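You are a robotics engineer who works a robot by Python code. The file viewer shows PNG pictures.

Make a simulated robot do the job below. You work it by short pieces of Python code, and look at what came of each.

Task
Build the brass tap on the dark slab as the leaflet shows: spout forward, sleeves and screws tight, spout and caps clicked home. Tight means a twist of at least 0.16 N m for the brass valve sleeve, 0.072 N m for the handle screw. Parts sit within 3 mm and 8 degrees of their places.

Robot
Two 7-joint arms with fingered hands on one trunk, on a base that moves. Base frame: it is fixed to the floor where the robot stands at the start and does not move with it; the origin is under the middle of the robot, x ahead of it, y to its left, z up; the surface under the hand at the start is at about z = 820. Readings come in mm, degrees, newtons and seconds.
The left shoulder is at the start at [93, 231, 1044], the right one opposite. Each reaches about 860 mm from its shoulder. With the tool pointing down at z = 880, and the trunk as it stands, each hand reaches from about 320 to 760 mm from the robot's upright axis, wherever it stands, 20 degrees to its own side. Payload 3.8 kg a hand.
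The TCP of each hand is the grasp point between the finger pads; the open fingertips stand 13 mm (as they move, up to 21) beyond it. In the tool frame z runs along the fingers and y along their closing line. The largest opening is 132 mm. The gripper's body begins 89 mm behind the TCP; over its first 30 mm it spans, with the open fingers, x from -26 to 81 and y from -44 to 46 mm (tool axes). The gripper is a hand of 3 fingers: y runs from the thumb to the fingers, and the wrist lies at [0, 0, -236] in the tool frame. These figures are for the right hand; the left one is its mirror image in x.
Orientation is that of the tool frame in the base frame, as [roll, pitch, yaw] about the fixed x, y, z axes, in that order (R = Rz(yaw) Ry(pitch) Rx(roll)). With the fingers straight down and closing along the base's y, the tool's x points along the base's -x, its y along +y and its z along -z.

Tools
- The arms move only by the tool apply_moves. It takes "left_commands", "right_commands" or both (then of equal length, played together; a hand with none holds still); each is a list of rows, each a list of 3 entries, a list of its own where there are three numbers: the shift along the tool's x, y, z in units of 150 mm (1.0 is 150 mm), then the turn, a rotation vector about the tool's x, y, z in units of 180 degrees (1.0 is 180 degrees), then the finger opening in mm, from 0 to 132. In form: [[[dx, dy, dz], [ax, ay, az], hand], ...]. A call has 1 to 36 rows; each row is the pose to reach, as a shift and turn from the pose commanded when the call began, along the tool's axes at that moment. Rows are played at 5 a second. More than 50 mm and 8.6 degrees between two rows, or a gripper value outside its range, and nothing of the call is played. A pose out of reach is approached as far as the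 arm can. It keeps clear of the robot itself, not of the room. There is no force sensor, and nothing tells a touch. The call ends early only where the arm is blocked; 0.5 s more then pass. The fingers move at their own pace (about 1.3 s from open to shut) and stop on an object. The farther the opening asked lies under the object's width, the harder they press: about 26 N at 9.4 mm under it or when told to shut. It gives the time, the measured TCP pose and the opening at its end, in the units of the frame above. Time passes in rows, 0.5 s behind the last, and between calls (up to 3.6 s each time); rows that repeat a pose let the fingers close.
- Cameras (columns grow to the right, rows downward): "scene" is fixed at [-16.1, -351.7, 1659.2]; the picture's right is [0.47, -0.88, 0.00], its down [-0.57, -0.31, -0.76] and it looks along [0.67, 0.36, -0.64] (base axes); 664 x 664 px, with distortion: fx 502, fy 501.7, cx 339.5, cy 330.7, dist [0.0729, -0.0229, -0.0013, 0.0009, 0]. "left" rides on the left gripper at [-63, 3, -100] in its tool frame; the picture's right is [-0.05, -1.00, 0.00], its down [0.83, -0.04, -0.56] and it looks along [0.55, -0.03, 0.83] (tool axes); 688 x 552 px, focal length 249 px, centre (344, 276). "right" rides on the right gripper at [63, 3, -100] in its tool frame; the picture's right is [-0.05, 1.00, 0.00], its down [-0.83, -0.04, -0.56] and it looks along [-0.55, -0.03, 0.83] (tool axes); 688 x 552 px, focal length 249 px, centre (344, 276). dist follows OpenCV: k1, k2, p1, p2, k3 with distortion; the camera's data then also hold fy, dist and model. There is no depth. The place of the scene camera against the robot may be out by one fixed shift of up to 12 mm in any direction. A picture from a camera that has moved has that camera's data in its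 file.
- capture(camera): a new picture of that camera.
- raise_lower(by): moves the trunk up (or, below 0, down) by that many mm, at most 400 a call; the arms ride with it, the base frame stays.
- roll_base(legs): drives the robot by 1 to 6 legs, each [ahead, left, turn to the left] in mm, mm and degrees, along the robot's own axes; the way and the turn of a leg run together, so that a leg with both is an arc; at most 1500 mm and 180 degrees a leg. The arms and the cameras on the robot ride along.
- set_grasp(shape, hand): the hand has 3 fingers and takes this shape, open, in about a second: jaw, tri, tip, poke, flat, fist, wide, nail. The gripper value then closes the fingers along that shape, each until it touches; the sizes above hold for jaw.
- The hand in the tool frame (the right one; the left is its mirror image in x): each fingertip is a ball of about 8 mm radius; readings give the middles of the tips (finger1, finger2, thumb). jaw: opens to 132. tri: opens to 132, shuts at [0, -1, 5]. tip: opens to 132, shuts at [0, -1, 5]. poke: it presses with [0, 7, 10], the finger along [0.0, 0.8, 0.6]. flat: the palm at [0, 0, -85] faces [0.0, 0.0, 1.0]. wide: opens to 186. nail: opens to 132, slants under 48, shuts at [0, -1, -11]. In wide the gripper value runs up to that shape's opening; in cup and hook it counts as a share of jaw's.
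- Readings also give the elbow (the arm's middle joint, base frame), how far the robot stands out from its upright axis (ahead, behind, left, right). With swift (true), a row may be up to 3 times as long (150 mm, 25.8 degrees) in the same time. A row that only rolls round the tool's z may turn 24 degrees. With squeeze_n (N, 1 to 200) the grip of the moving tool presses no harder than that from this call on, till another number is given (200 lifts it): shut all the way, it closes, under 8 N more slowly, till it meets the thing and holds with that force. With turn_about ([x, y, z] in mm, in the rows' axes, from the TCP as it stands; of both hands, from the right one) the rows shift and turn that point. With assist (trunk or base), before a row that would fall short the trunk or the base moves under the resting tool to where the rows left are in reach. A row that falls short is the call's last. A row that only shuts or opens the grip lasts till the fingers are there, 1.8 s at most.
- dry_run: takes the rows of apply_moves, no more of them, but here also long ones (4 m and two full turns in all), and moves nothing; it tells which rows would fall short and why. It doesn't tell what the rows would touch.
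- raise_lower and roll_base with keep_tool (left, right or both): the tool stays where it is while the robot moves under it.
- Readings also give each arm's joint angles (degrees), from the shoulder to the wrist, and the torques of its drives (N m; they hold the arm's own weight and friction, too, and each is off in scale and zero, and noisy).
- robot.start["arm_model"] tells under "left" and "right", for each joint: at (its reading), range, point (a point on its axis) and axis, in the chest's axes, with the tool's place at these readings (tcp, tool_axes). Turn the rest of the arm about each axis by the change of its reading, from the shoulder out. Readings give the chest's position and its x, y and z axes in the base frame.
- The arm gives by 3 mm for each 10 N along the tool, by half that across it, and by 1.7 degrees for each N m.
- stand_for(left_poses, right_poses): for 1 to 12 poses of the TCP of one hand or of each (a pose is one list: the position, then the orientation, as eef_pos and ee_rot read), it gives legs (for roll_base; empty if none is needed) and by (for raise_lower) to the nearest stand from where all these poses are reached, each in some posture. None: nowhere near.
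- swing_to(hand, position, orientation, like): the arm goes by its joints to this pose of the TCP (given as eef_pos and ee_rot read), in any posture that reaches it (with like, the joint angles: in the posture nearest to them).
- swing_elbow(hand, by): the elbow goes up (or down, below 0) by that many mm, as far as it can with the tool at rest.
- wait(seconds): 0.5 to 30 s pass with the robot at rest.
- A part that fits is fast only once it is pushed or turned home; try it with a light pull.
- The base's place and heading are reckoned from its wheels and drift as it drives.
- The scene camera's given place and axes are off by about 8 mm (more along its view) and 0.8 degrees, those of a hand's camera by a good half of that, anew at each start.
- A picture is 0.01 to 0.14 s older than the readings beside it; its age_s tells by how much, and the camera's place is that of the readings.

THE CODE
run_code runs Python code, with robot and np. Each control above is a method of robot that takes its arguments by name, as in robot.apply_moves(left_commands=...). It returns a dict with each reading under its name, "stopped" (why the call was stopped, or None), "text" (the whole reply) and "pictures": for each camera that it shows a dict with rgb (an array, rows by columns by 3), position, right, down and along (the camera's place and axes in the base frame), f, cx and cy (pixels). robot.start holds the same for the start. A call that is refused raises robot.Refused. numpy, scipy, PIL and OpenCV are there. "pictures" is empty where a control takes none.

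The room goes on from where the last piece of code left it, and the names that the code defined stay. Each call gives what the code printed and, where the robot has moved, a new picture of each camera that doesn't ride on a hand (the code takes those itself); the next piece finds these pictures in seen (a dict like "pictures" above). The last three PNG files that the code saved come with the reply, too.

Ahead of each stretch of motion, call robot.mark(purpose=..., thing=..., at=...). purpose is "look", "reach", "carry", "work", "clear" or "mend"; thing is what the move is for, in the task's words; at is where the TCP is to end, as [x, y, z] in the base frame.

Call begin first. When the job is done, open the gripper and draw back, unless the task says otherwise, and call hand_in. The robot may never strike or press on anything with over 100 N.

Request:
begin()

```text
The code runs in /workdir/runs/start0.
t: 0.0
left_eef_pos: [402.3, 333.3, 1078.5]
left_ee_rot: [180.0, -0.1, 180.0]
left_width: 132.2
left_shape: jaw
left_fingertips: [[-12.2, 74.4, 5.3], [11.7, 73.8, 5.0], [0.2, -75.3, 4.3]]
left_joint angles: [161.2, 97.4, -91.6, 105.2, -57.8, 115.2, -43.7]
left_joint torques: [5.81, -4.59, 4.55, -2.41, 0.0, 0.01, 0.05]
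left_elbow: [205.8, 506.6, 1172.3]
right_eef_pos: [438.1, -42.5, 987.2]
right_ee_rot: [180.0, 0.0, 179.9]
right_width: 132.1
right_shape: jaw
right_fingertips: [[12.3, 73.9, 4.9], [-11.6, 73.5, 4.7], [-0.7, -75.0, 4.2]]
right_joint angles: [124.7, 46.6, -51.6, 102.7, 106.2, -113.4, -0.7]
right_joint torques: [14.29, 2.94, 5.24, -1.14, 0.04, -0.07, 0.11]
right_elbow: [406.9, -310.9, 1097.5]
trunk travel left (down, up): [-325.0, 157.0]
robot x, y, heading: [0.8, -1.4, 0.1]
stands out: [494.0, 283.0, 578.0, 378.0]
chest position: [52.0, 0.2, 1026.0]
chest axes: [[0.8578, 0.0, -0.514], [0.0, 1.0, 0.0], [0.514, 0.0, 0.8578]]
at 0 s; pictures: scene
```

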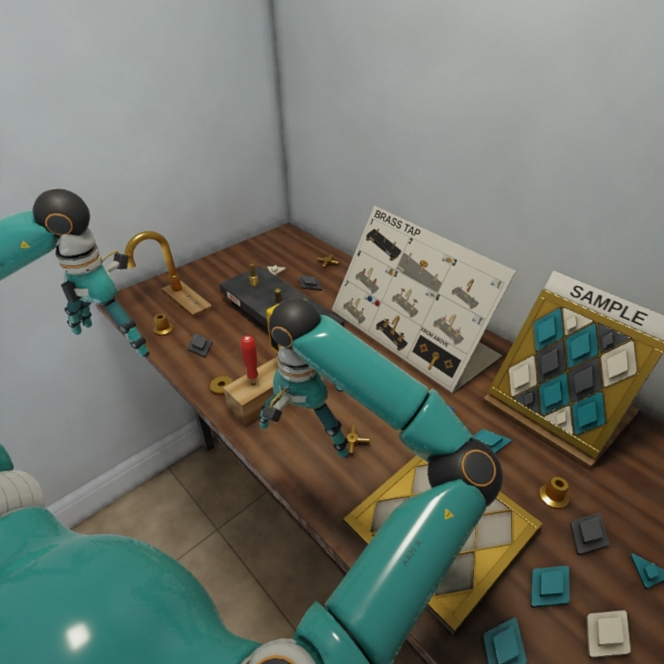

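```python
from PIL import Image
import cv2
print(robot.start.keys())
def save(p,name,scale=1,crop=None):
    im=Image.fromarray(np.asarray(p['rgb']).astype(np.uint8))
    if crop: im=im.crop(crop)
    if scale!=1: im=im.resize((int(im.width*scale),int(im.height*scale)),Image.LANCZOS)
    im.save(name)
S0=robot.start['pictures']['scene']
print({k:v for k,v in S0.items() if k!='rgb'})
r=robot.capture(camera='left'); L0=r['pictures']['left']
r=robot.capture(camera='right'); R0=r['pictures']['right']
print({k:v for k,v in L0.items() if k!='rgb'})
print({k:v for k,v in R0.items() if k!='rgb'})
save(L0,'l.png',1.5);save(R0,'r.png',1.5)
save(S0,'s.png',5,(320,195,530,405))
print(robot.start['arm_model'])
```

```text
dict_keys(['stopped', 'text', 't', 'left_eef_pos', 'left_ee_rot', 'left_width', 'left_shape', 'left_fingertips', 'left_joint angles', 'left_joint torques', 'left_elbow', 'right_eef_pos', 'right_ee_rot', 'right_width', 'right_shape', 'right_fingertips', 'right_joint angles', 'right_joint torques', 'right_elbow', 'trunk travel left (down, up)', 'robot x, y, heading', 'stands out', 'chest position', 'chest axes', 'pictures', 'arm_model'])
{'position': array([ -16.1, -351.7, 1659.2]), 'right': array([ 0.4736, -0.8807,  0.    ]), 'down': array([-0.5677, -0.3053, -0.7645]), 'along': array([ 0.6734,  0.3621, -0.6446]), 'f': 502.0, 'cx': 339.5, 'cy': 330.7, 'fy': 501.7, 'dist': array([ 0.0729, -0.0229, -0.0013,  0.0009,  0.    ]), 'model': 'radial', 'age_s': 0.023}
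{'position': array([ 466.6,  336.5, 1178. ]), 'right': array([ 5.300e-02, -9.985e-01, -8.000e-04]), 'down': array([-0.8298, -0.0445,  0.5563]), 'along': array([-0.5555, -0.0287, -0.831 ]), 'f': 249.3, 'cx': 344.0, 'cy': 276.0, 'age_s': 0.038}
{'position': array([ 375.8,  -38.3, 1088.8]), 'right': array([5.430e-02, 9.986e-01, 5.000e-04]), 'down': array([ 0.8311, -0.0454,  0.5542]), 'along': array([ 0.5534, -0.0297, -0.8324]), 'f': 249.3, 'cx': 344.0, 'cy': 276.0, 'age_s': 0.019}
{'left': {'at': [161.19, 97.39, -91.62, 105.17, -57.85, 115.16, -43.72], 'range': [[-66.0, 170.0], [-23.0, 147.0], [-147.0, 147.0], [2.0, 144.0], [-164.0, 164.0], [-115.0, 115.0], [-172.0, 172.0]], 'point': [[20.0, 173.9, 0.0], [26.6, 231.2, 37.9], [31.9, 317.6, 81.0], [54.4, 506.5, 206.0], [89.0, 466.3, 290.5], [153.3, 334.0, 429.4], [181.6, 334.0, 382.2]], 'axis': [[0.0, -0.9553, -0.2955], [-0.9466, -0.0953, 0.308], [-0.0548, -0.8938, -0.4451], [0.9372, 0.1076, -0.3317], [-0.318, 0.6541, -0.6863], [0.6199, 0.6912, 0.3715], [-0.5141, 0.0001, 0.8578]], 'slides': [False, False, False, False, False, False, False], 'tcp': [274.8, 333.9, 226.7], 'tool_axes': [[-0.8578, 0.0, -0.5141], [0.0, 1.0, -0.0001], [0.5141, -0.0001, -0.8578]]}, 'right': {'at': [124.67, 46.56, -51.58, 102.7, 106.18, -113.41, -0.67], 'range': [[-66.0, 170.0], [-23.0, 147.0], [-147.0, 147.0], [2.0, 144.0], [-164.0, 164.0], [-115.0, 115.0], [-172.0, 172.0]], 'point': [[20.0, -173.9, 0.0], [36.8, -233.5, 30.6], [106.1, -264.6, 90.4], [266.7, -311.6, 244.6], [268.7, -227.9, 298.8], [229.4, -42.3, 369.0], [257.7, -42.2, 321.9]], 'axis': [[0.0, -0.9553, 0.2955], [0.5688, -0.243, -0.7857], [0.7167, -0.3221, 0.6185], [-0.6964, -0.3782, 0.6099], [-0.1941, 0.9175, 0.3472], [0.8576, -0.0131, 0.5142], [0.5142, 0.0003, -0.8577]], 'slides': [False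, False, False, False, False, False, False], 'tcp': [350.9, -42.2, 166.3], 'tool_axes': [[-0.8577, 0.0015, -0.5142], [0.0012, 1.0, 0.001], [0.5142, 0.0003, -0.8577]]}}
at 0 s; pictures: l.png, r.png, s.png
```

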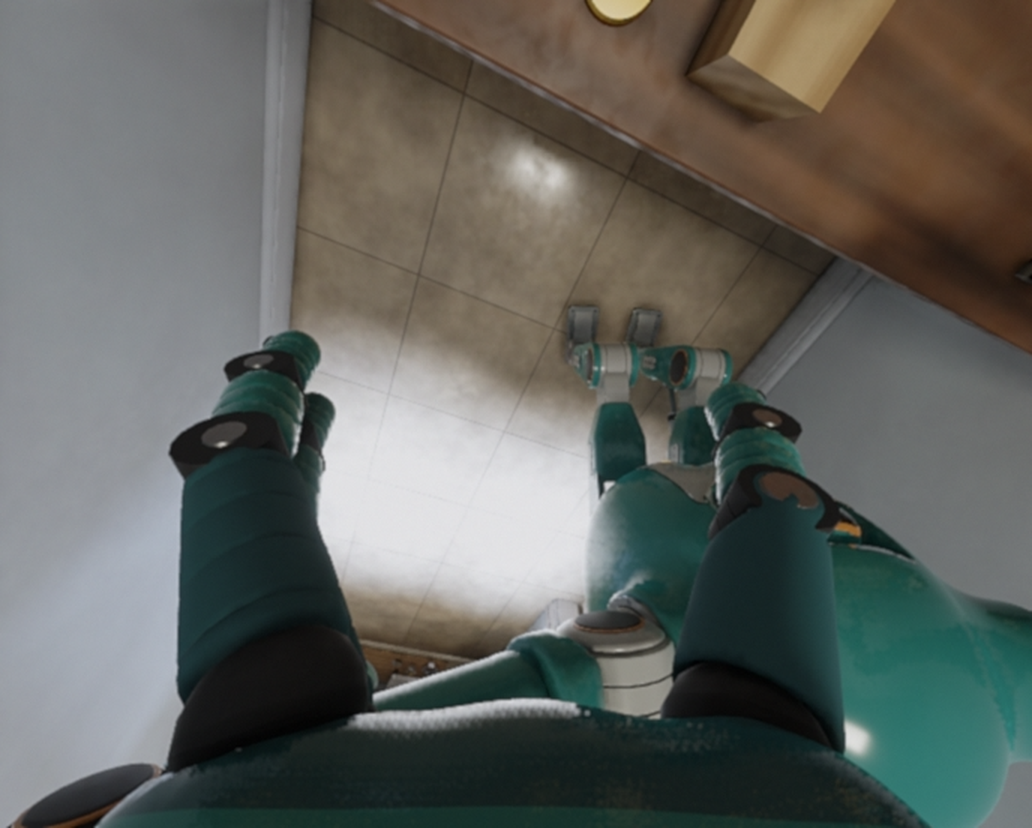

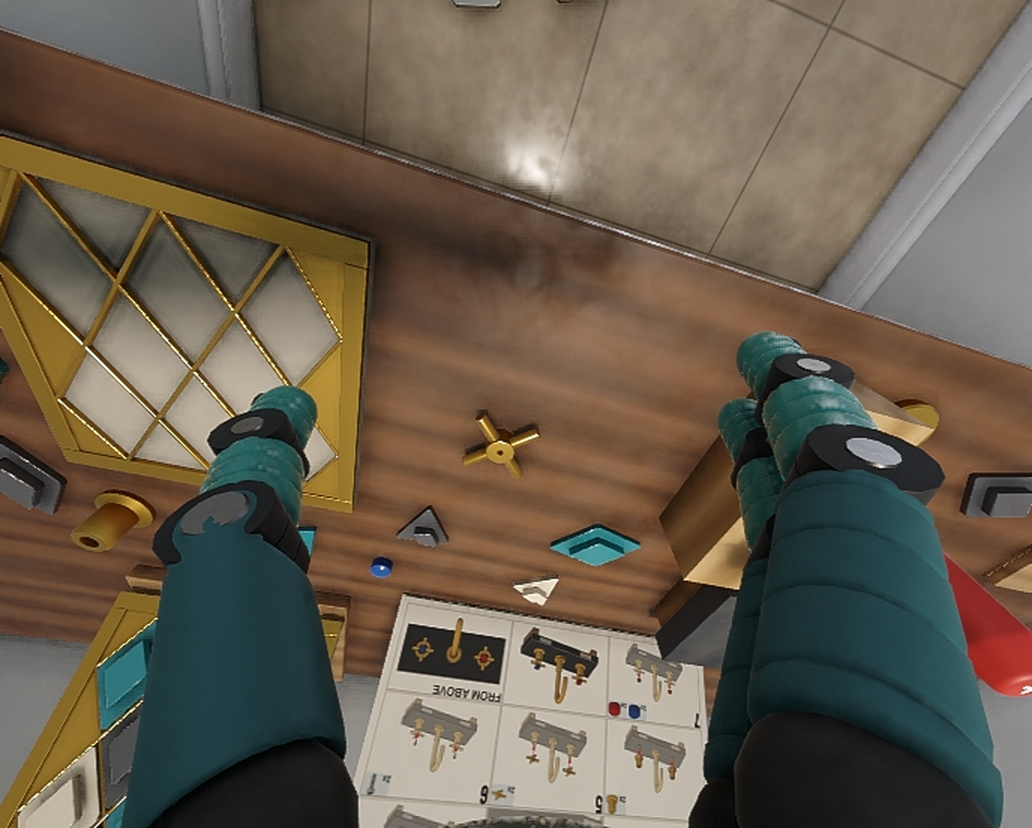

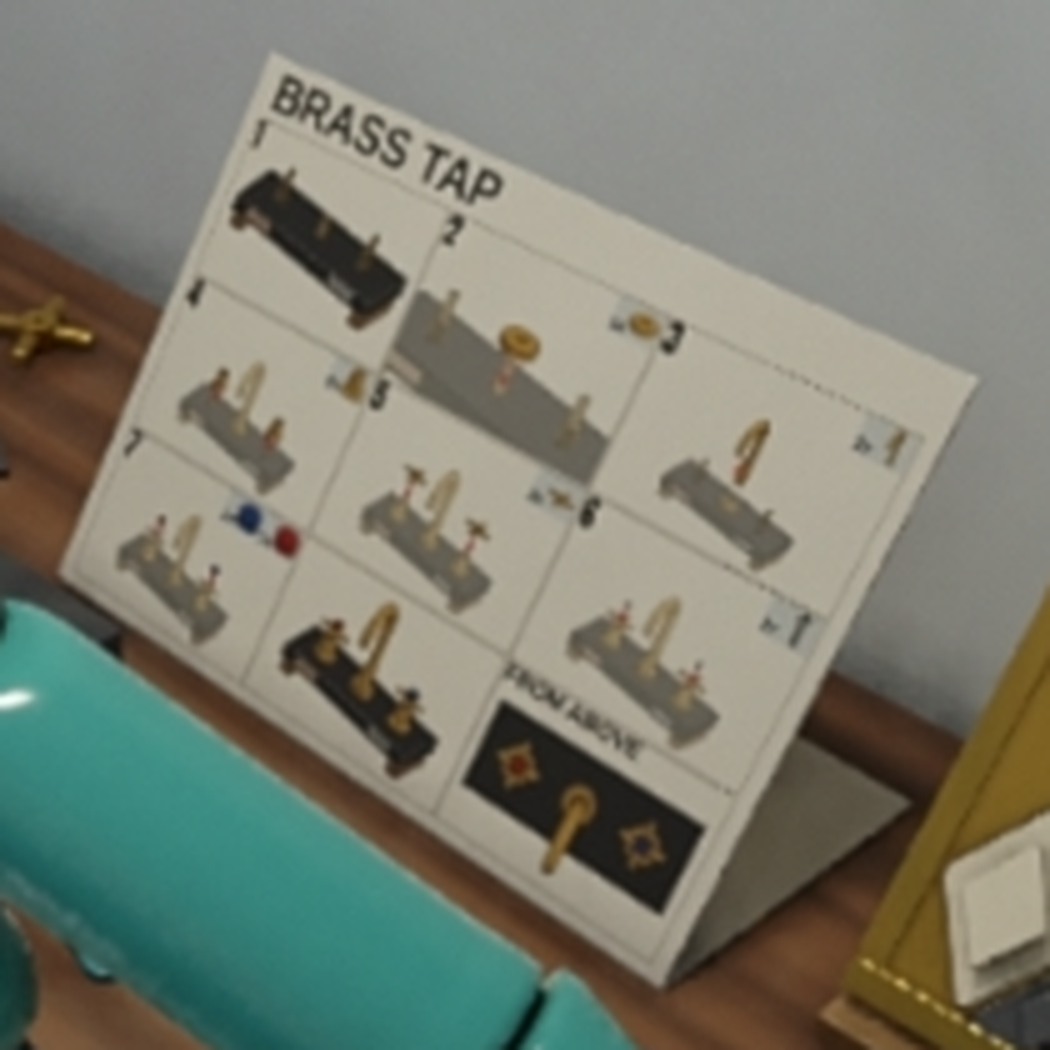

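```python
save(S0,'a.png',5,(110,215,350,435))
save(R0,'b.png',5,(230,370,490,552))
save(S0,'c.png',3,(330,380,664,664))
```

```text
at 0 s; pictures: a.png, b.png, c.png
```

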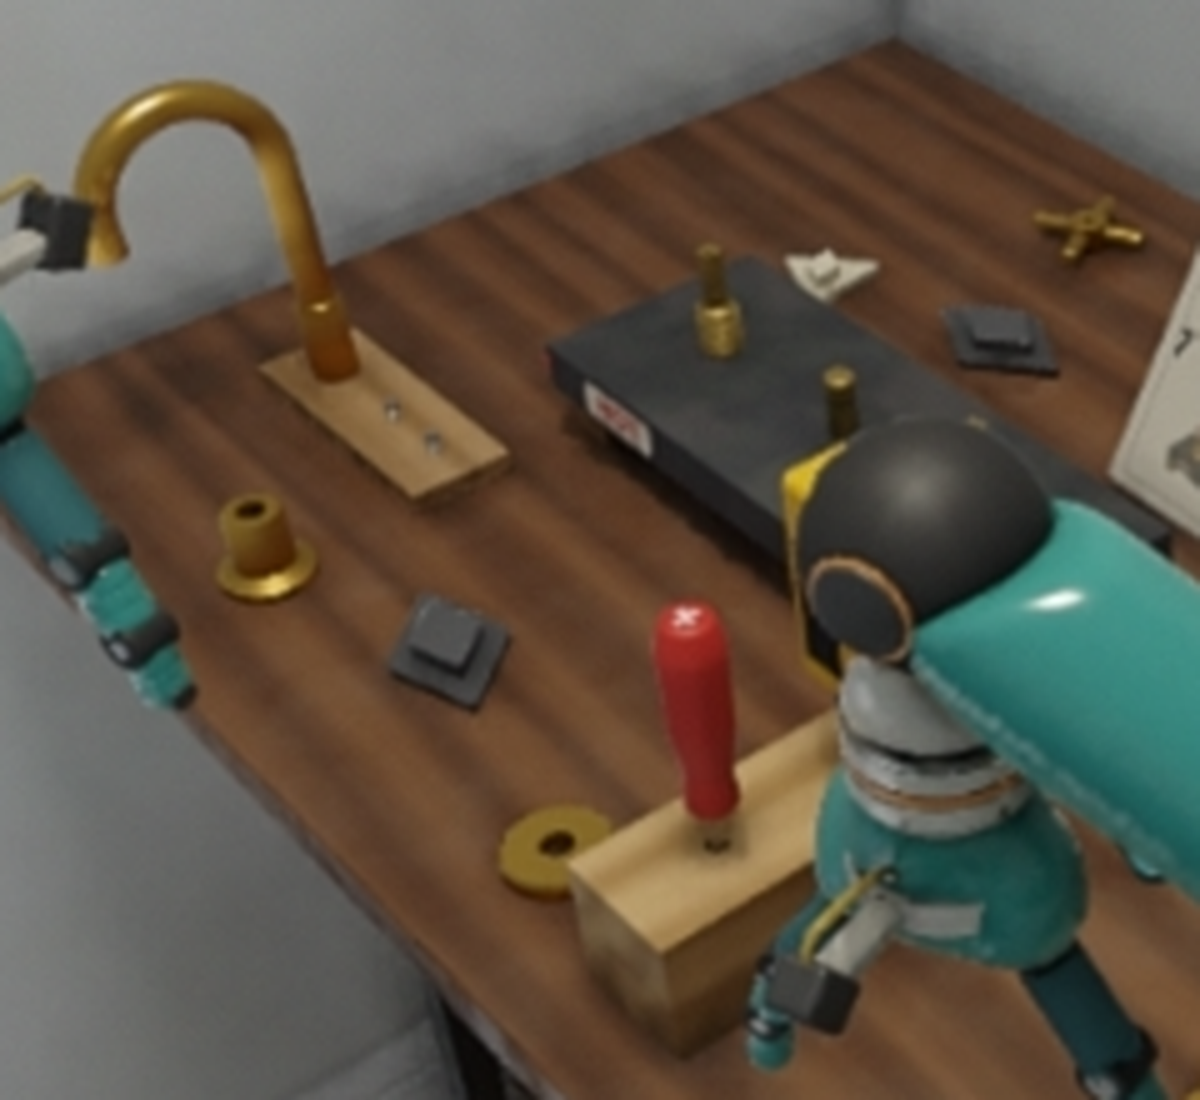

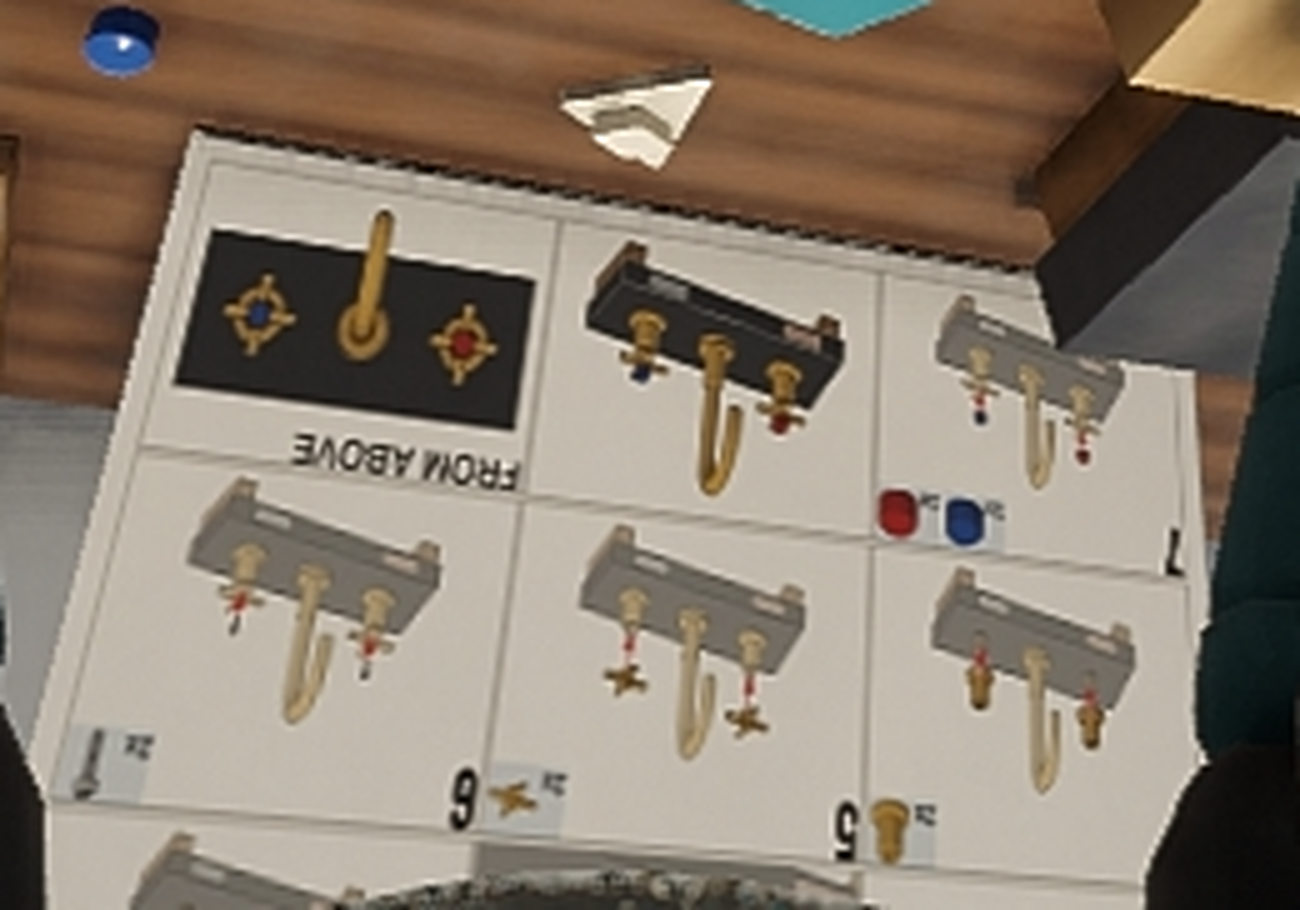

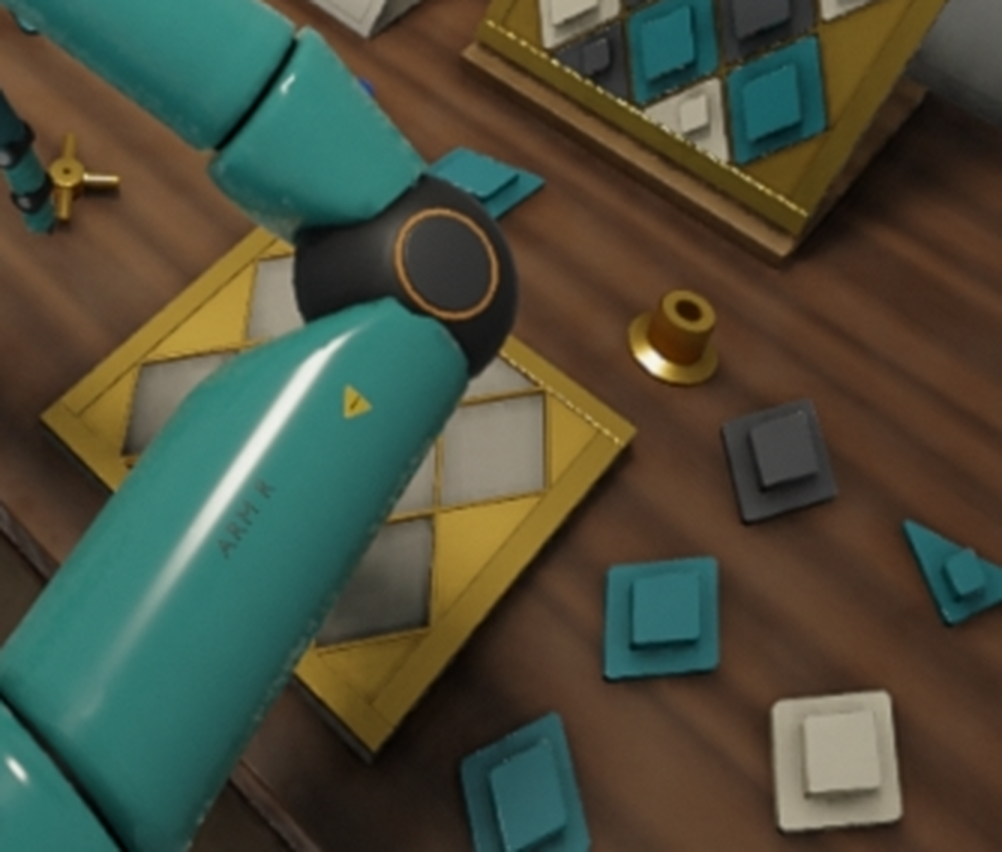

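```python
from scipy.spatial.transform import Rotation as Rot
np.set_printoptions(precision=1,suppress=True,linewidth=160)
def Kmat(p): return np.array([[p['f'],0,p['cx']],[0,p.get('fy',p['f']),p['cy']],[0,0,1.]])
def ray(p,u,v):
    d=p.get('dist',np.zeros(5))
    xy=cv2.undistortPoints(np.array([[[u,v]]],float),Kmat(p),np.array(d,float))[0,0]
    w=xy[0]*np.array(p['right'])+xy[1]*np.array(p['down'])+np.array(p['along'])
    return np.array(p['position'],float),w/np.linalg.norm(w)
def onz(p,u,v,z):
    o,w=ray(p,u,v); return o+w*(z-o[2])/w[2]
def proj(p,X):
    X=np.atleast_2d(np.array(X,float))-np.array(p['position'])
    c=np.stack([X@np.array(p['right']),X@np.array(p['down']),X@np.array(p['along'])],1)
    x=c[:,0]/c[:,2];y=c[:,1]/c[:,2]
    k1,k2,p1,p2,k3=p.get('dist',np.zeros(5))
    r2=x*x+y*y;rad=1+k1*r2+k2*r2**2+k3*r2**3
    xd=x*rad+2*p1*x*y+p2*(r2+2*x*x);yd=y*rad+p1*(r2+2*y*y)+2*p2*x*y
    uv=np.stack([xd*p['f']+p['cx'],yd*p.get('fy',p['f'])+p['cy']],1)
    uv[c[:,2]<=0]=-1e4
    return uv
def tri(obs):
    A=np.zeros((3,3));b=np.zeros(3);rs=[]
    for p,u,v in obs:
        o,w=ray(p,u,v);M=np.eye(3)-np.outer(w,w);A+=M;b+=M@o;rs.append((o,M))
    X=np.linalg.solve(A,b)
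    return X,[round(float(np.linalg.norm(M@(X-o))),1) for o,M in rs]
def ortho(p,z,x0,x1,y0,y1,res,name,grid=100):
    xs=np.arange(x1,x0,-res);ys=np.arange(y1,y0,-res)
    YY,XX=np.meshgrid(ys,xs)
    uv=proj(p,np.stack([XX.ravel(),YY.ravel(),np.full(XX.size,z)],1)).astype(np.float32)
    im=cv2.remap(np.asarray(p['rgb']).astype(np.uint8),uv[:,0].reshape(XX.shape),uv[:,1].reshape(XX.shape),cv2.INTER_CUBIC)
    if grid:
        for x in np.arange(np.ceil(x0/grid)*grid,x1,grid):
            r=int((x1-x)/res);im[r,::3]=(255,255,255);cv2.putText(im,str(int(x)),(2,r-2),0,0.45,(255,255,0),1)
        for y in np.arange(np.ceil(y0/grid)*grid,y1,grid):
            c=min(int((y1-y)/res),im.shape[1]-1);im[::3,c]=(255,255,255);cv2.putText(im,str(int(y)),(c+2,12),0,0.45,(255,255,0),1)
    if name: Image.fromarray(im).save(name)
    return im
ortho(S0,820,100,1200,-700,900,1.3,'a.png')
ortho(R0,820,100,1200,-700,900,1.3,'b.png')
print(tri([(S0,352,436.7),(R0,334,301.5)]))
print(tri([(S0,110+570/5,215+862/5),(L0,731/1.5,57/1.5)]))
print(tri([(S0,110+665/5,215+950/5),(L0,820/1.5,112/1.5)]))
print(tri([(S0,330+687/3,380+307/3),(R0,88/1.5,541/1.5)]))
```

```text
(array([575.9, -64.4, 831. ]), [9.0, 9.0])
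(array([522.8, 214.4, 877.5]), [2.9, 2.9])
(array([501.3, 149.2, 877.5]), [2.5, 2.5])
(array([ 637.7, -448.5,  863.2]), [5.8, 5.8])
at 0 s; pictures: a.png, b.png
```

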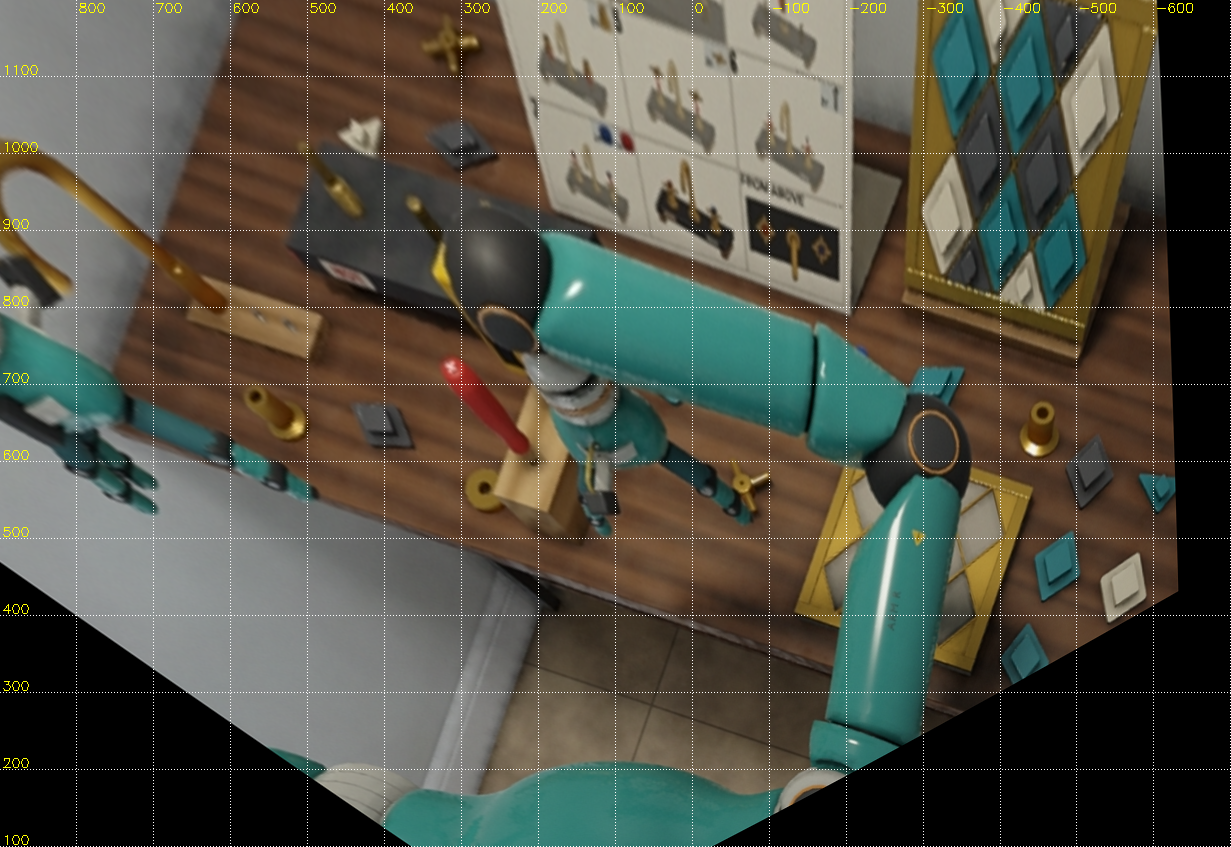

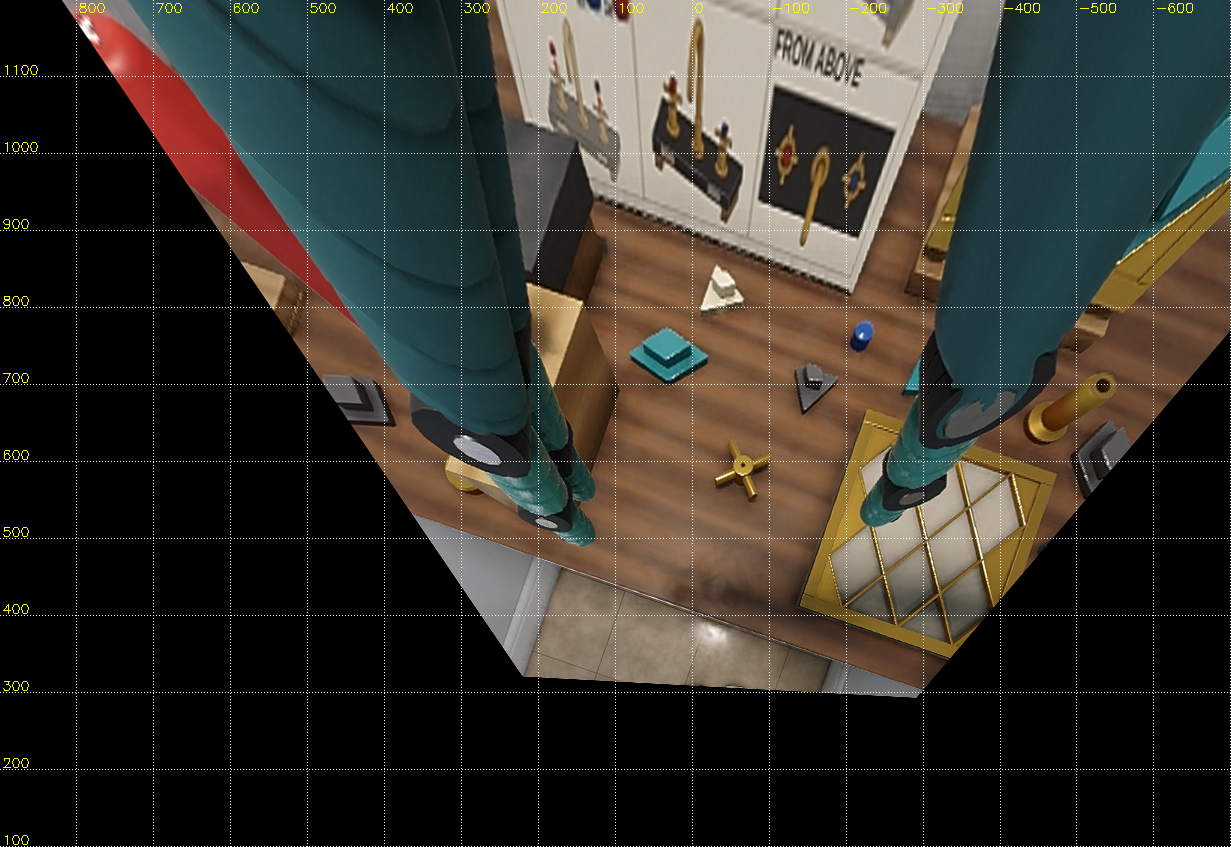

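```python
def sa(x,y): return (110+x/5-0.4,215+y/5-0.4)
print('slab back right',tri([(S0,*sa(1175,535)),(R0,441.4,439)]))
def vert(p,base_uv,top_uv,z0):
    B=onz(p,*base_uv,z0); o,w=ray(p,*top_uv)
    t=((B[:2]-o[:2])@w[:2])/(w[:2]@w[:2]); T=o+t*w
    return B,T
print('red driver',vert(S0,sa(717,845),sa(686,617),878))
print('sleeve',vert(S0,sa(267,568),sa(252,510),822))
print('spout',vert(S0,sa(333,365),sa(318,300),832))
for z in (860,870,880):
    print(z,'slab',onz(S0,*sa(550,347),z),onz(S0,*sa(755,255),z),onz(S0,*sa(1175,535),z))
    print('valve L',vert(S0,sa(722,347),sa(709,250),z))
print('screws',onz(S0,*sa(392,408),836),onz(S0,*sa(433,441),836))
print('plate',[onz(S0,*sa(*q),832) for q in [(260,368),(357,328),(512,456),(416,497)]])
print('edge',[onz(S0,*sa(*q),820) for q in [(25,385),(895,40),(560,1090),(200,730)]])
print('edge R',[onz(R0,q[0]/1.5,q[1]/1.5,820) for q in [(0,30),(550,208),(1030,368)]])
print('edge L',[onz(L0,q[0]/1.5,q[1]/1.5,820) for q in [(378,3),(640,150),(1030,350)]])
print(robot.start['text'])
import inspect
print([m for m in dir(robot) if not m.startswith('_')])
```

```text
slab back right (array([810.6,  84.7, 903.9]), [6.0, 6.0])
red driver (array([557.3, 167. , 878. ]), array([ 558.7,  165.5, 1007. ]))
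sleeve (array([651.2, 524.6, 822. ]), array([652. , 523.9, 859.9]))
spout (array([795.7, 608.3, 832. ]), array([796.5, 607.6, 875.5]))
860 slab [838.1 483.7 860. ] [968.9 438.5 860. ] [856.3 102.8 860. ]
valve L (array([883.3, 400.7, 860. ]), array([883.4, 400.6, 923.1]))
870 slab [827.4 473.3 870. ] [956.5 428.6 870. ] [845.4  97.1 870. ]
valve L (array([872.1, 391.3, 870. ]), array([872.1, 391.2, 932.3]))
880 slab [816.7 462.8 880. ] [944.2 418.8 880. ] [834.5  91.4 880. ]
valve L (array([860.8, 381.9, 880. ]), array([860.9, 381.8, 941.5]))
screws [776.  547.5 836. ] [763.2 507.9 836. ]
plate [array([774.1, 641.8, 832. ]), array([830.4, 621.6, 832. ]), array([776.7, 466. , 832. ]), array([724.4, 487.2, 832. ])]
edge [array([710.6, 758.3, 820. ]), array([1288.7,  550.1,  820. ]), array([454.5, 179.8, 820. ]), array([546.1, 468.5, 820. ])]
edge R [array([ 303.9, -299.2,  820. ]), array([399.5, -18. , 820. ]), array([532.9, 364.5, 820. ])]
edge L [array([550.2, 433. , 820. ]), array([480.6, 240.5, 820. ]), array([ 335.1, -201.5,  820. ])]
t: 0.0
left_eef_pos: [402.3, 333.3, 1078.5]
left_ee_rot: [180.0, -0.1, 180.0]
left_width: 132.2
left_shape: jaw
left_fingertips: [[-12.2, 74.4, 5.3], [11.7, 73.8, 5.0], [0.2, -75.3, 4.3]]
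left_joint angles: [161.2, 97.4, -91.6, 105.2, -57.8, 115.2, -43.7]
left_joint torques: [5.81, -4.59, 4.55, -2.41, 0.0, 0.01, 0.05]
left_elbow: [205.8, 506.6, 1172.3]
right_eef_pos: [438.1, -42.5, 987.2]
right_ee_rot: [180.0, 0.0, 179.9]
right_width: 132.1
right_shape: jaw
right_fingertips: [[12.3, 73.9, 4.9], [-11.6, 73.5, 4.7], [-0.7, -75.0, 4.2]]
right_joint angles: [124.7, 46.6, -51.6, 102.7, 106.2, -113.4, -0.7]
right_joint torques: [14.29, 2.94, 5.24, -1.14, 0.04, -0.07, 0.11]
right_elbow: [406.9, -310.9, 1097.5]
trunk travel left (down, up): [-325.0, 157.0]
robot x, y, heading: [0.8, -1.4, 0.1]
stands out: [494.0, 283.0, 578.0, 378.0]
chest position: [52.0, 0.2, 1026.0]
chest axes: [[0.8578, 0.0, -0.514], [0.0, 1.0, 0.0], [0.514, 0.0, 0.8578]]
['Refused', 'start']
at 0 s; pictures: none, as the robot has not moved
```

```python
TH=np.radians(-19.0)
U=np.array([np.cos(TH),np.sin(TH),0]);V=np.array([-np.sin(TH),np.cos(TH),0]);Z=np.array([0,0,1.])
def uvz(X): X=np.array(X,float); return np.array([X@U,X@V,X[2]])
def W(u,v,z): return u*U+v*V+z*Z
print('wall L',[uvz(onz(L0,q[0]/1.5,q[1]/1.5,0)) for q in [(310,30),(292,320)]])
print('wall R',[uvz(onz(R0,q[0]/1.5,q[1]/1.5,0)) for q in [(820,290),(1025,10),(258,105)]])
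print('wall S',[uvz(onz(S0,*q,0)) for q in [(35,533),(195,447),(210,450)]])
print('feet',[onz(L0,q[0]/1.5,q[1]/1.5,20) for q in [(583,305),(648,308)]],[onz(R0,q[0]/1.5,q[1]/1.5,20) for q in [(478,8),(565,2)]])
AM=robot.start['arm_model']
def fk_chest(h,q):
    m=AM[h];Rr=np.eye(3);t=np.zeros(3);pts=[];axs=[]
    for i in range(7):
        a=np.array(m['axis'][i]);a=a/np.linalg.norm(a);p=np.array(m['point'][i])
        pts.append(Rr@p+t);axs.append(Rr@a)
        Ri=Rot.from_rotvec(a*np.radians(q[i]-m['at'][i])).as_matrix()
        t=Rr@(p-Ri@p)+t;Rr=Rr@Ri
    T=Rr@np.array(m['tcp'])+t;Rt=Rr@np.array(m['tool_axes']).T
    return T,Rt,np.array(pts),np.array(axs)
def fk(h,q,cp,ca):
    C=np.array(ca).T
    T,Rt,pts,axs=fk_chest(h,q)
    return C@T+cp,C@Rt,pts@C.T+cp,axs@C.T
st=robot.start
for h in ('left','right'):
    T,Rt,pts,axs=fk(h,st[h+'_joint angles'],np.array(st['chest position']),st['chest axes'])
    print(h,T,Rt.round(2).tolist(),pts)
def Rdown(yaw): return Rot.from_euler('xyz',[180,0,yaw],degrees=True).as_matrix()
def pose6(P,Rm): return [float(x) for x in P]+[float(x) for x in Rot.from_matrix(Rm).as_euler('xyz',degrees=True)]
for nm,P in dict(flange=(567,270,830),spout=(796,608,960),sleeve1=(651,525,850),h2=(1125,310,830),h1=(580,-68,830),sl2=(637,-448,850),blue=(750,-210,830),slab=(830,270,900)).items():
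    print(nm,uvz(P))
```

```text
wall L [array([389. , 993.8,   0. ]), array([-332.5,  986.9,    0. ])]
wall R [array([ 415.9, 1006.4,    0. ]), array([-168.6, 1011.2,    0. ]), array([ 418.6, -504.1,    0. ])]
wall S [array([ -52.3, 1025.2,    0. ]), array([520.7, 969.5,   0. ]), array([556.4, 916.1,   0. ])]
feet [array([112. , 109.6,  20. ]), array([113.5, -95. ,  20. ])] [array([111.6, -99.3,  20. ]), array([112.7,  73.7,  20. ])]
left [ 403.9  334.  1079.3] [[-1.0, 0.0, -0.0], [0.0, 1.0, -0.0], [0.0, -0.0, -1.0]] [[  69.2  174.1 1015.7]
 [  94.3  231.4 1044.8]
 [ 121.   317.8 1079.1]
 [ 204.5  506.7 1174.7]
 [ 277.6  466.5 1229.5]
 [ 404.   334.1 1315.6]
 [ 404.   334.1 1260.6]]
right [438.5 -42.2 988.5] [[-1.0, 0.0, 0.0], [0.0, 1.0, 0.0], [-0.0, 0.0, -1.0]] [[  69.2 -173.7 1015.7]
 [  99.3 -233.3 1033.3]
 [ 189.4 -264.4 1049.1]
 [ 406.4 -311.6 1098.9]
 [ 436.  -227.9 1144.4]
 [ 438.5  -42.3 1224.8]
 [ 438.5  -42.2 1169.8]]
flange [448.2 439.9 830. ]
spout [554.7 834.  960. ]
sleeve1 [444.6 708.3 850. ]
h2 [962.8 659.4 830. ]
h1 [570.5 124.5 830. ]
sl2 [ 748.1 -216.2  850. ]
blue [777.5  45.6 830. ]
slab [696.9 525.5 900. ]
at 0 s; pictures: none, as the robot has not moved
```

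```python
from scipy.spatial.transform import Slerp
import pickle
def meas(h,s=None):
    s=s or st
    return np.array(s[h+'_eef_pos'],float),Rot.from_euler('xyz',s[h+'_ee_rot'],degrees=True).as_matrix()
CMD={h:list(meas(h))+[132.0] for h in ('left','right')}
def rows_for(h,poses):
    P0,Rr0,_=CMD[h];rows=[]
    for P,Rm,w in poses:
        d=Rr0.T@(np.array(P,float)-P0)/150
        a=Rot.from_matrix(Rr0.T@Rm).as_rotvec()/np.pi
        rows.append([[float(x) for x in d],[float(x) for x in a],float(w)])
    return rows
def dry(h,poses):
    r=robot.dry_run(**{h+'_commands':rows_for(h,poses)})
    return r['text']
for yaw in (180,150,120,90):
    print(yaw,dry('right',[((620,-440,950),Rdown(yaw),70),((637,-448,848),Rdown(yaw),70)]))
    print(robot.stand_for(right_poses=[pose6((620,-440,950),Rdown(yaw)),pose6((637,-448,848),Rdown(yaw))])['text'])
```

```text
180 every row is in reach
right fingertips at the last pose, as now bent (base frame): [[625.0, -374.0, 843.0], [649.0, -374.0, 843.0], [637.0, -523.0, 844.0]]
legs: [[75.0, -75.0, 0.0]]
by: 0.0
150 every row is in reach
right fingertips at the last pose, as now bent (base frame): [[663.0, -378.0, 843.0], [684.0, -390.0, 843.0], [599.0, -513.0, 844.0]]
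legs: [[75.0, -75.0, 0.0]]
by: 0.0
120 every row is in reach
right fingertips at the last pose, as now bent (base frame): [[695.0, -400.0, 843.0], [707.0, -421.0, 843.0], [572.0, -485.0, 844.0]]
legs: [[75.0, -75.0, 0.0]]
by: 0.0
90 every row is in reach
right fingertips at the last pose, as now bent (base frame): [[711.0, -436.0, 843.0], [711.0, -460.0, 843.0], [562.0, -448.0, 844.0]]
legs: [[75.0, -75.0, 0.0]]
by: 0.0
at 0 s; pictures: scene
```

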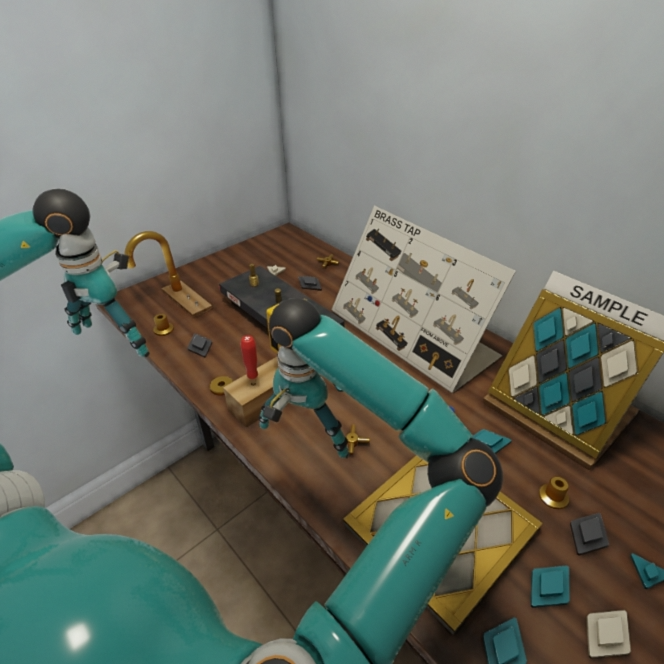

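```python
from scipy.interpolate import CubicSpline, PchipInterpolator
LOG=[]   # all hand camera pictures with the tool's pose
def addlog(p,h,s,tag):
    p=dict(p);p['hand']=h;p['tag']=tag;p['tcp'],p['R']=meas(h,s);p['tips']=np.array(s[h+'_fingertips']);p['base']=np.array(s['robot x, y, heading']);p['width']=s[h+'_width']
    LOG.append(p);return p
R0=addlog(R0,'right',robot.start,'start');L0=addlog(L0,'left',robot.start,'start')
def cap(h,tag='',name=None,scale=1.5):
    r=robot.capture(camera=h);p=r['pictures'][h]
    if h=='scene': 
        if name: save(p,name,scale)
        return p
    s=r if (h+'_eef_pos') in r else st
    p=addlog(p,h,s,tag)
    if name: save(p,name,scale)
    return p
def path(h,wps,vmax=42,amax=7.5,nmin=3,rollmax=None,ease=True):
    """smooth path from the commanded pose through waypoints (P,R,w)"""
    pts=[tuple(CMD[h])]+[(np.array(P,float),Rm,w) for P,Rm,w in wps]
    seg=[]
    for a,b in zip(pts[:-1],pts[1:]):
        d=np.linalg.norm(b[0]-a[0])/vmax;an=np.degrees(Rot.from_matrix(a[1].T@b[1]).magnitude())/amax
        seg.append(max(d,an,1e-3))
    s=np.r_[0,np.cumsum(seg)]
    Pf=PchipInterpolator(s,np.array([p[0] for p in pts]));Wf=PchipInterpolator(s,[p[2] for p in pts])
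    Sl=Slerp(s,Rot.from_matrix([p[1] for p in pts]))
    n=max(nmin,int(np.ceil(s[-1])))
    while True:
        t=np.arange(n+1)/n
        if ease and n>=4:
            k=min(0.3,2.0/n)
            v=np.interp((t[1:]+t[:-1])/2,[0,k,1-k,1],[0.25,1,1,0.25]);t=np.r_[0,np.cumsum(v)];t/=t[-1]
        ss=np.clip(t*s[-1],0,s[-1]);P=Pf(ss);Rs=Sl(ss)
        dp=np.linalg.norm(np.diff(P,axis=0),axis=1).max();da=np.degrees((Rs[:-1].inv()*Rs[1:]).magnitude()).max()
        if dp<=min(48,vmax*1.15) and da<=max(8.4,amax): break
        n+=1
    return [(P[i],Rs[i].as_matrix(),float(np.clip(Wf(ss[i]),0,186))) for i in range(1,n+1)]
def show(s,hs):
    for h in hs:
        P,Rm=meas(h,s)
        print(h,'t',s['t'],'pos',P,'rot',s[h+'_ee_rot'],'w',s[h+'_width'],'err',P-CMD[h][0],'rerr',np.degrees(Rot.from_matrix(Rm@CMD[h][1].T).as_rotvec()).round(2).tolist(),'q',s[h+'_joint angles'],'elbow',s[h+'_elbow'])
    if s['stopped']: print('STOPPED',s['stopped'])
def play(left=None,right=None,quiet=False,**kw):
    global st
    ps={h:list(p) for h,p in (('left',left),('right',right)) if p}
    n=max(len(p) for p in ps.values())
    for h in ps: ps[h]+= [ps[h][-1]]*(n-len(ps[h]))
    k=int(np.ceil(n/36));b=np.linspace(0,n,k+1).round().astype(int)
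    for i,j in zip(b[:-1],b[1:]):
        r=robot.apply_moves(**{h+'_commands':rows_for(h,p[i:j]) for h,p in ps.items()},**kw)
        st=r
        for h,p in ps.items(): CMD[h]=[np.array(p[j-1][0],float),p[j-1][1],p[j-1][2]]
        if r['stopped']:
            print(r['text']);break
    if not quiet: show(r,ps)
    return r
def go(h,wps,quiet=False,kw={},**k): return play(**{h:path(h,wps,**k)},quiet=quiet,**kw)
robot.mark(purpose='reach',thing='brass valve sleeve (right)',at=[637,-448,848])
r=go('right',[((540,-250,970),Rdown(162),100)])
print(r['text']);print(r['pictures'].keys())
R1=cap('right','way1','r.png')
```

```text
right t 1.9 pos [ 538.6 -248.8  971.6] rot [-179.8, -0.2, 162.1] w 101.4 err [-1.4  1.2  1.6] rerr [-0.13, 0.25, 0.1] q [125.6, 75.0, -68.9, 91.8, 105.5, -105.3, -23.9] elbow [327.5, -441.3, 1123.5]
t: 1.9
left_eef_pos: [402.3, 333.4, 1078.5]
left_ee_rot: [180.0, -0.1, 180.0]
left_width: 132.2
left_shape: jaw
left_fingertips: [[-12.2, 74.4, 5.3], [11.7, 73.8, 5.0], [0.2, -75.3, 4.3]]
left_joint angles: [160.9, 97.5, -91.8, 105.4, -57.9, 114.8, -43.8]
left_joint torques: [5.99, -4.84, 4.61, -2.32, 0.01, 0.05, 0.02]
left_elbow: [202.6, 506.9, 1173.3]
right_eef_pos: [538.6, -248.8, 971.6]
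right_ee_rot: [-179.8, -0.2, 162.1]
right_width: 101.4
right_shape: jaw
right_fingertips: [[12.2, 57.2, 6.3], [-12.9, 56.8, 5.7], [0.5, -58.4, 3.9]]
right_joint angles: [125.6, 75.0, -68.9, 91.8, 105.5, -105.3, -23.9]
right_joint torques: [13.05, 2.56, 5.36, -0.99, -0.05, -0.05, 0.15]
right_elbow: [327.5, -441.3, 1123.5]
right joints allow a turn about the tool's z of: [200.0, -150.0]
trunk travel left (down, up): [-325.0, 157.0]
robot x, y, heading: [0.8, -1.4, 0.1]
stands out: [591.0, 283.0, 578.0, 511.0]
chest position: [51.1, -0.3, 1026.4]
chest axes: [[0.8591, 0.0, -0.5118], [0.0, 1.0, 0.0], [0.5118, 0.0, 0.8591]]
dict_keys([])
at 2 s; pictures: scene, r.png
```

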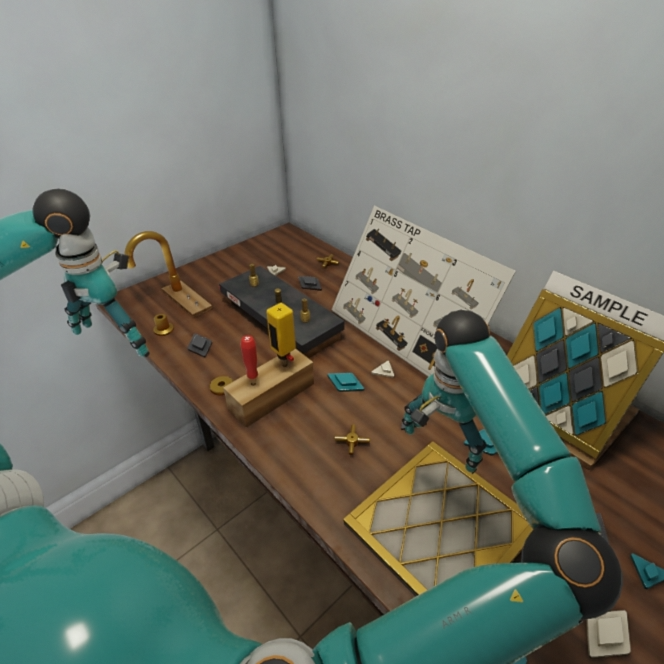

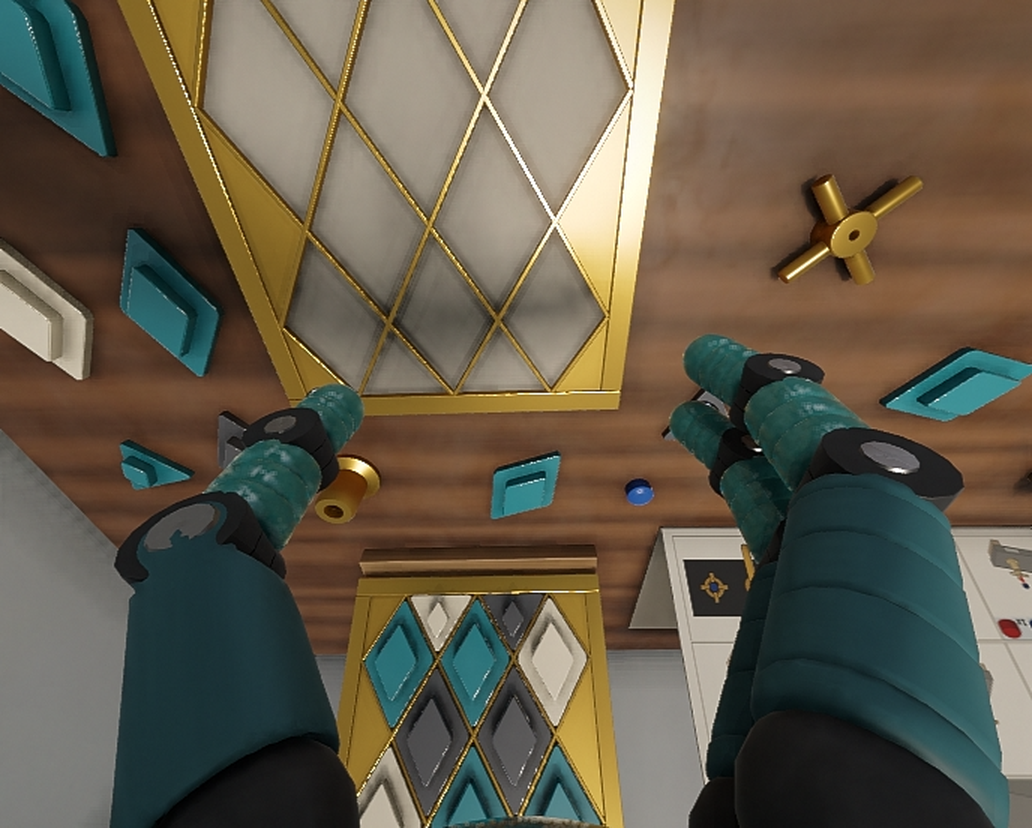

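```python
S1=seen['scene']
save(S1,'a.png',7,(205,250,365,430))
ortho(S1,820,300,1300,-400,800,1.0,'b.png')
r=robot.capture(camera='right');print(r.keys(), r['text'])
```

```text
Traceback (most recent call last):
  File "code8", line 4, in <module>
    ortho(S1,820,300,1300,-400,800,1.0,'b.png')
    ~~~~~^^^^^^^^^^^^^^^^^^^^^^^^^^^^^^^^^^^^^^
  File "code3", line 35, in ortho
    r=int((x1-x)/res);im[r,::3]=(255,255,255);cv2.putText(im,str(int(x)),(2,r-2),0,0.45,(255,255,0),1)
                      ~~^^^^^^^
IndexError: index 1000 is out of bounds for axis 0 with size 1000
at 2 s; pictures: a.png
```

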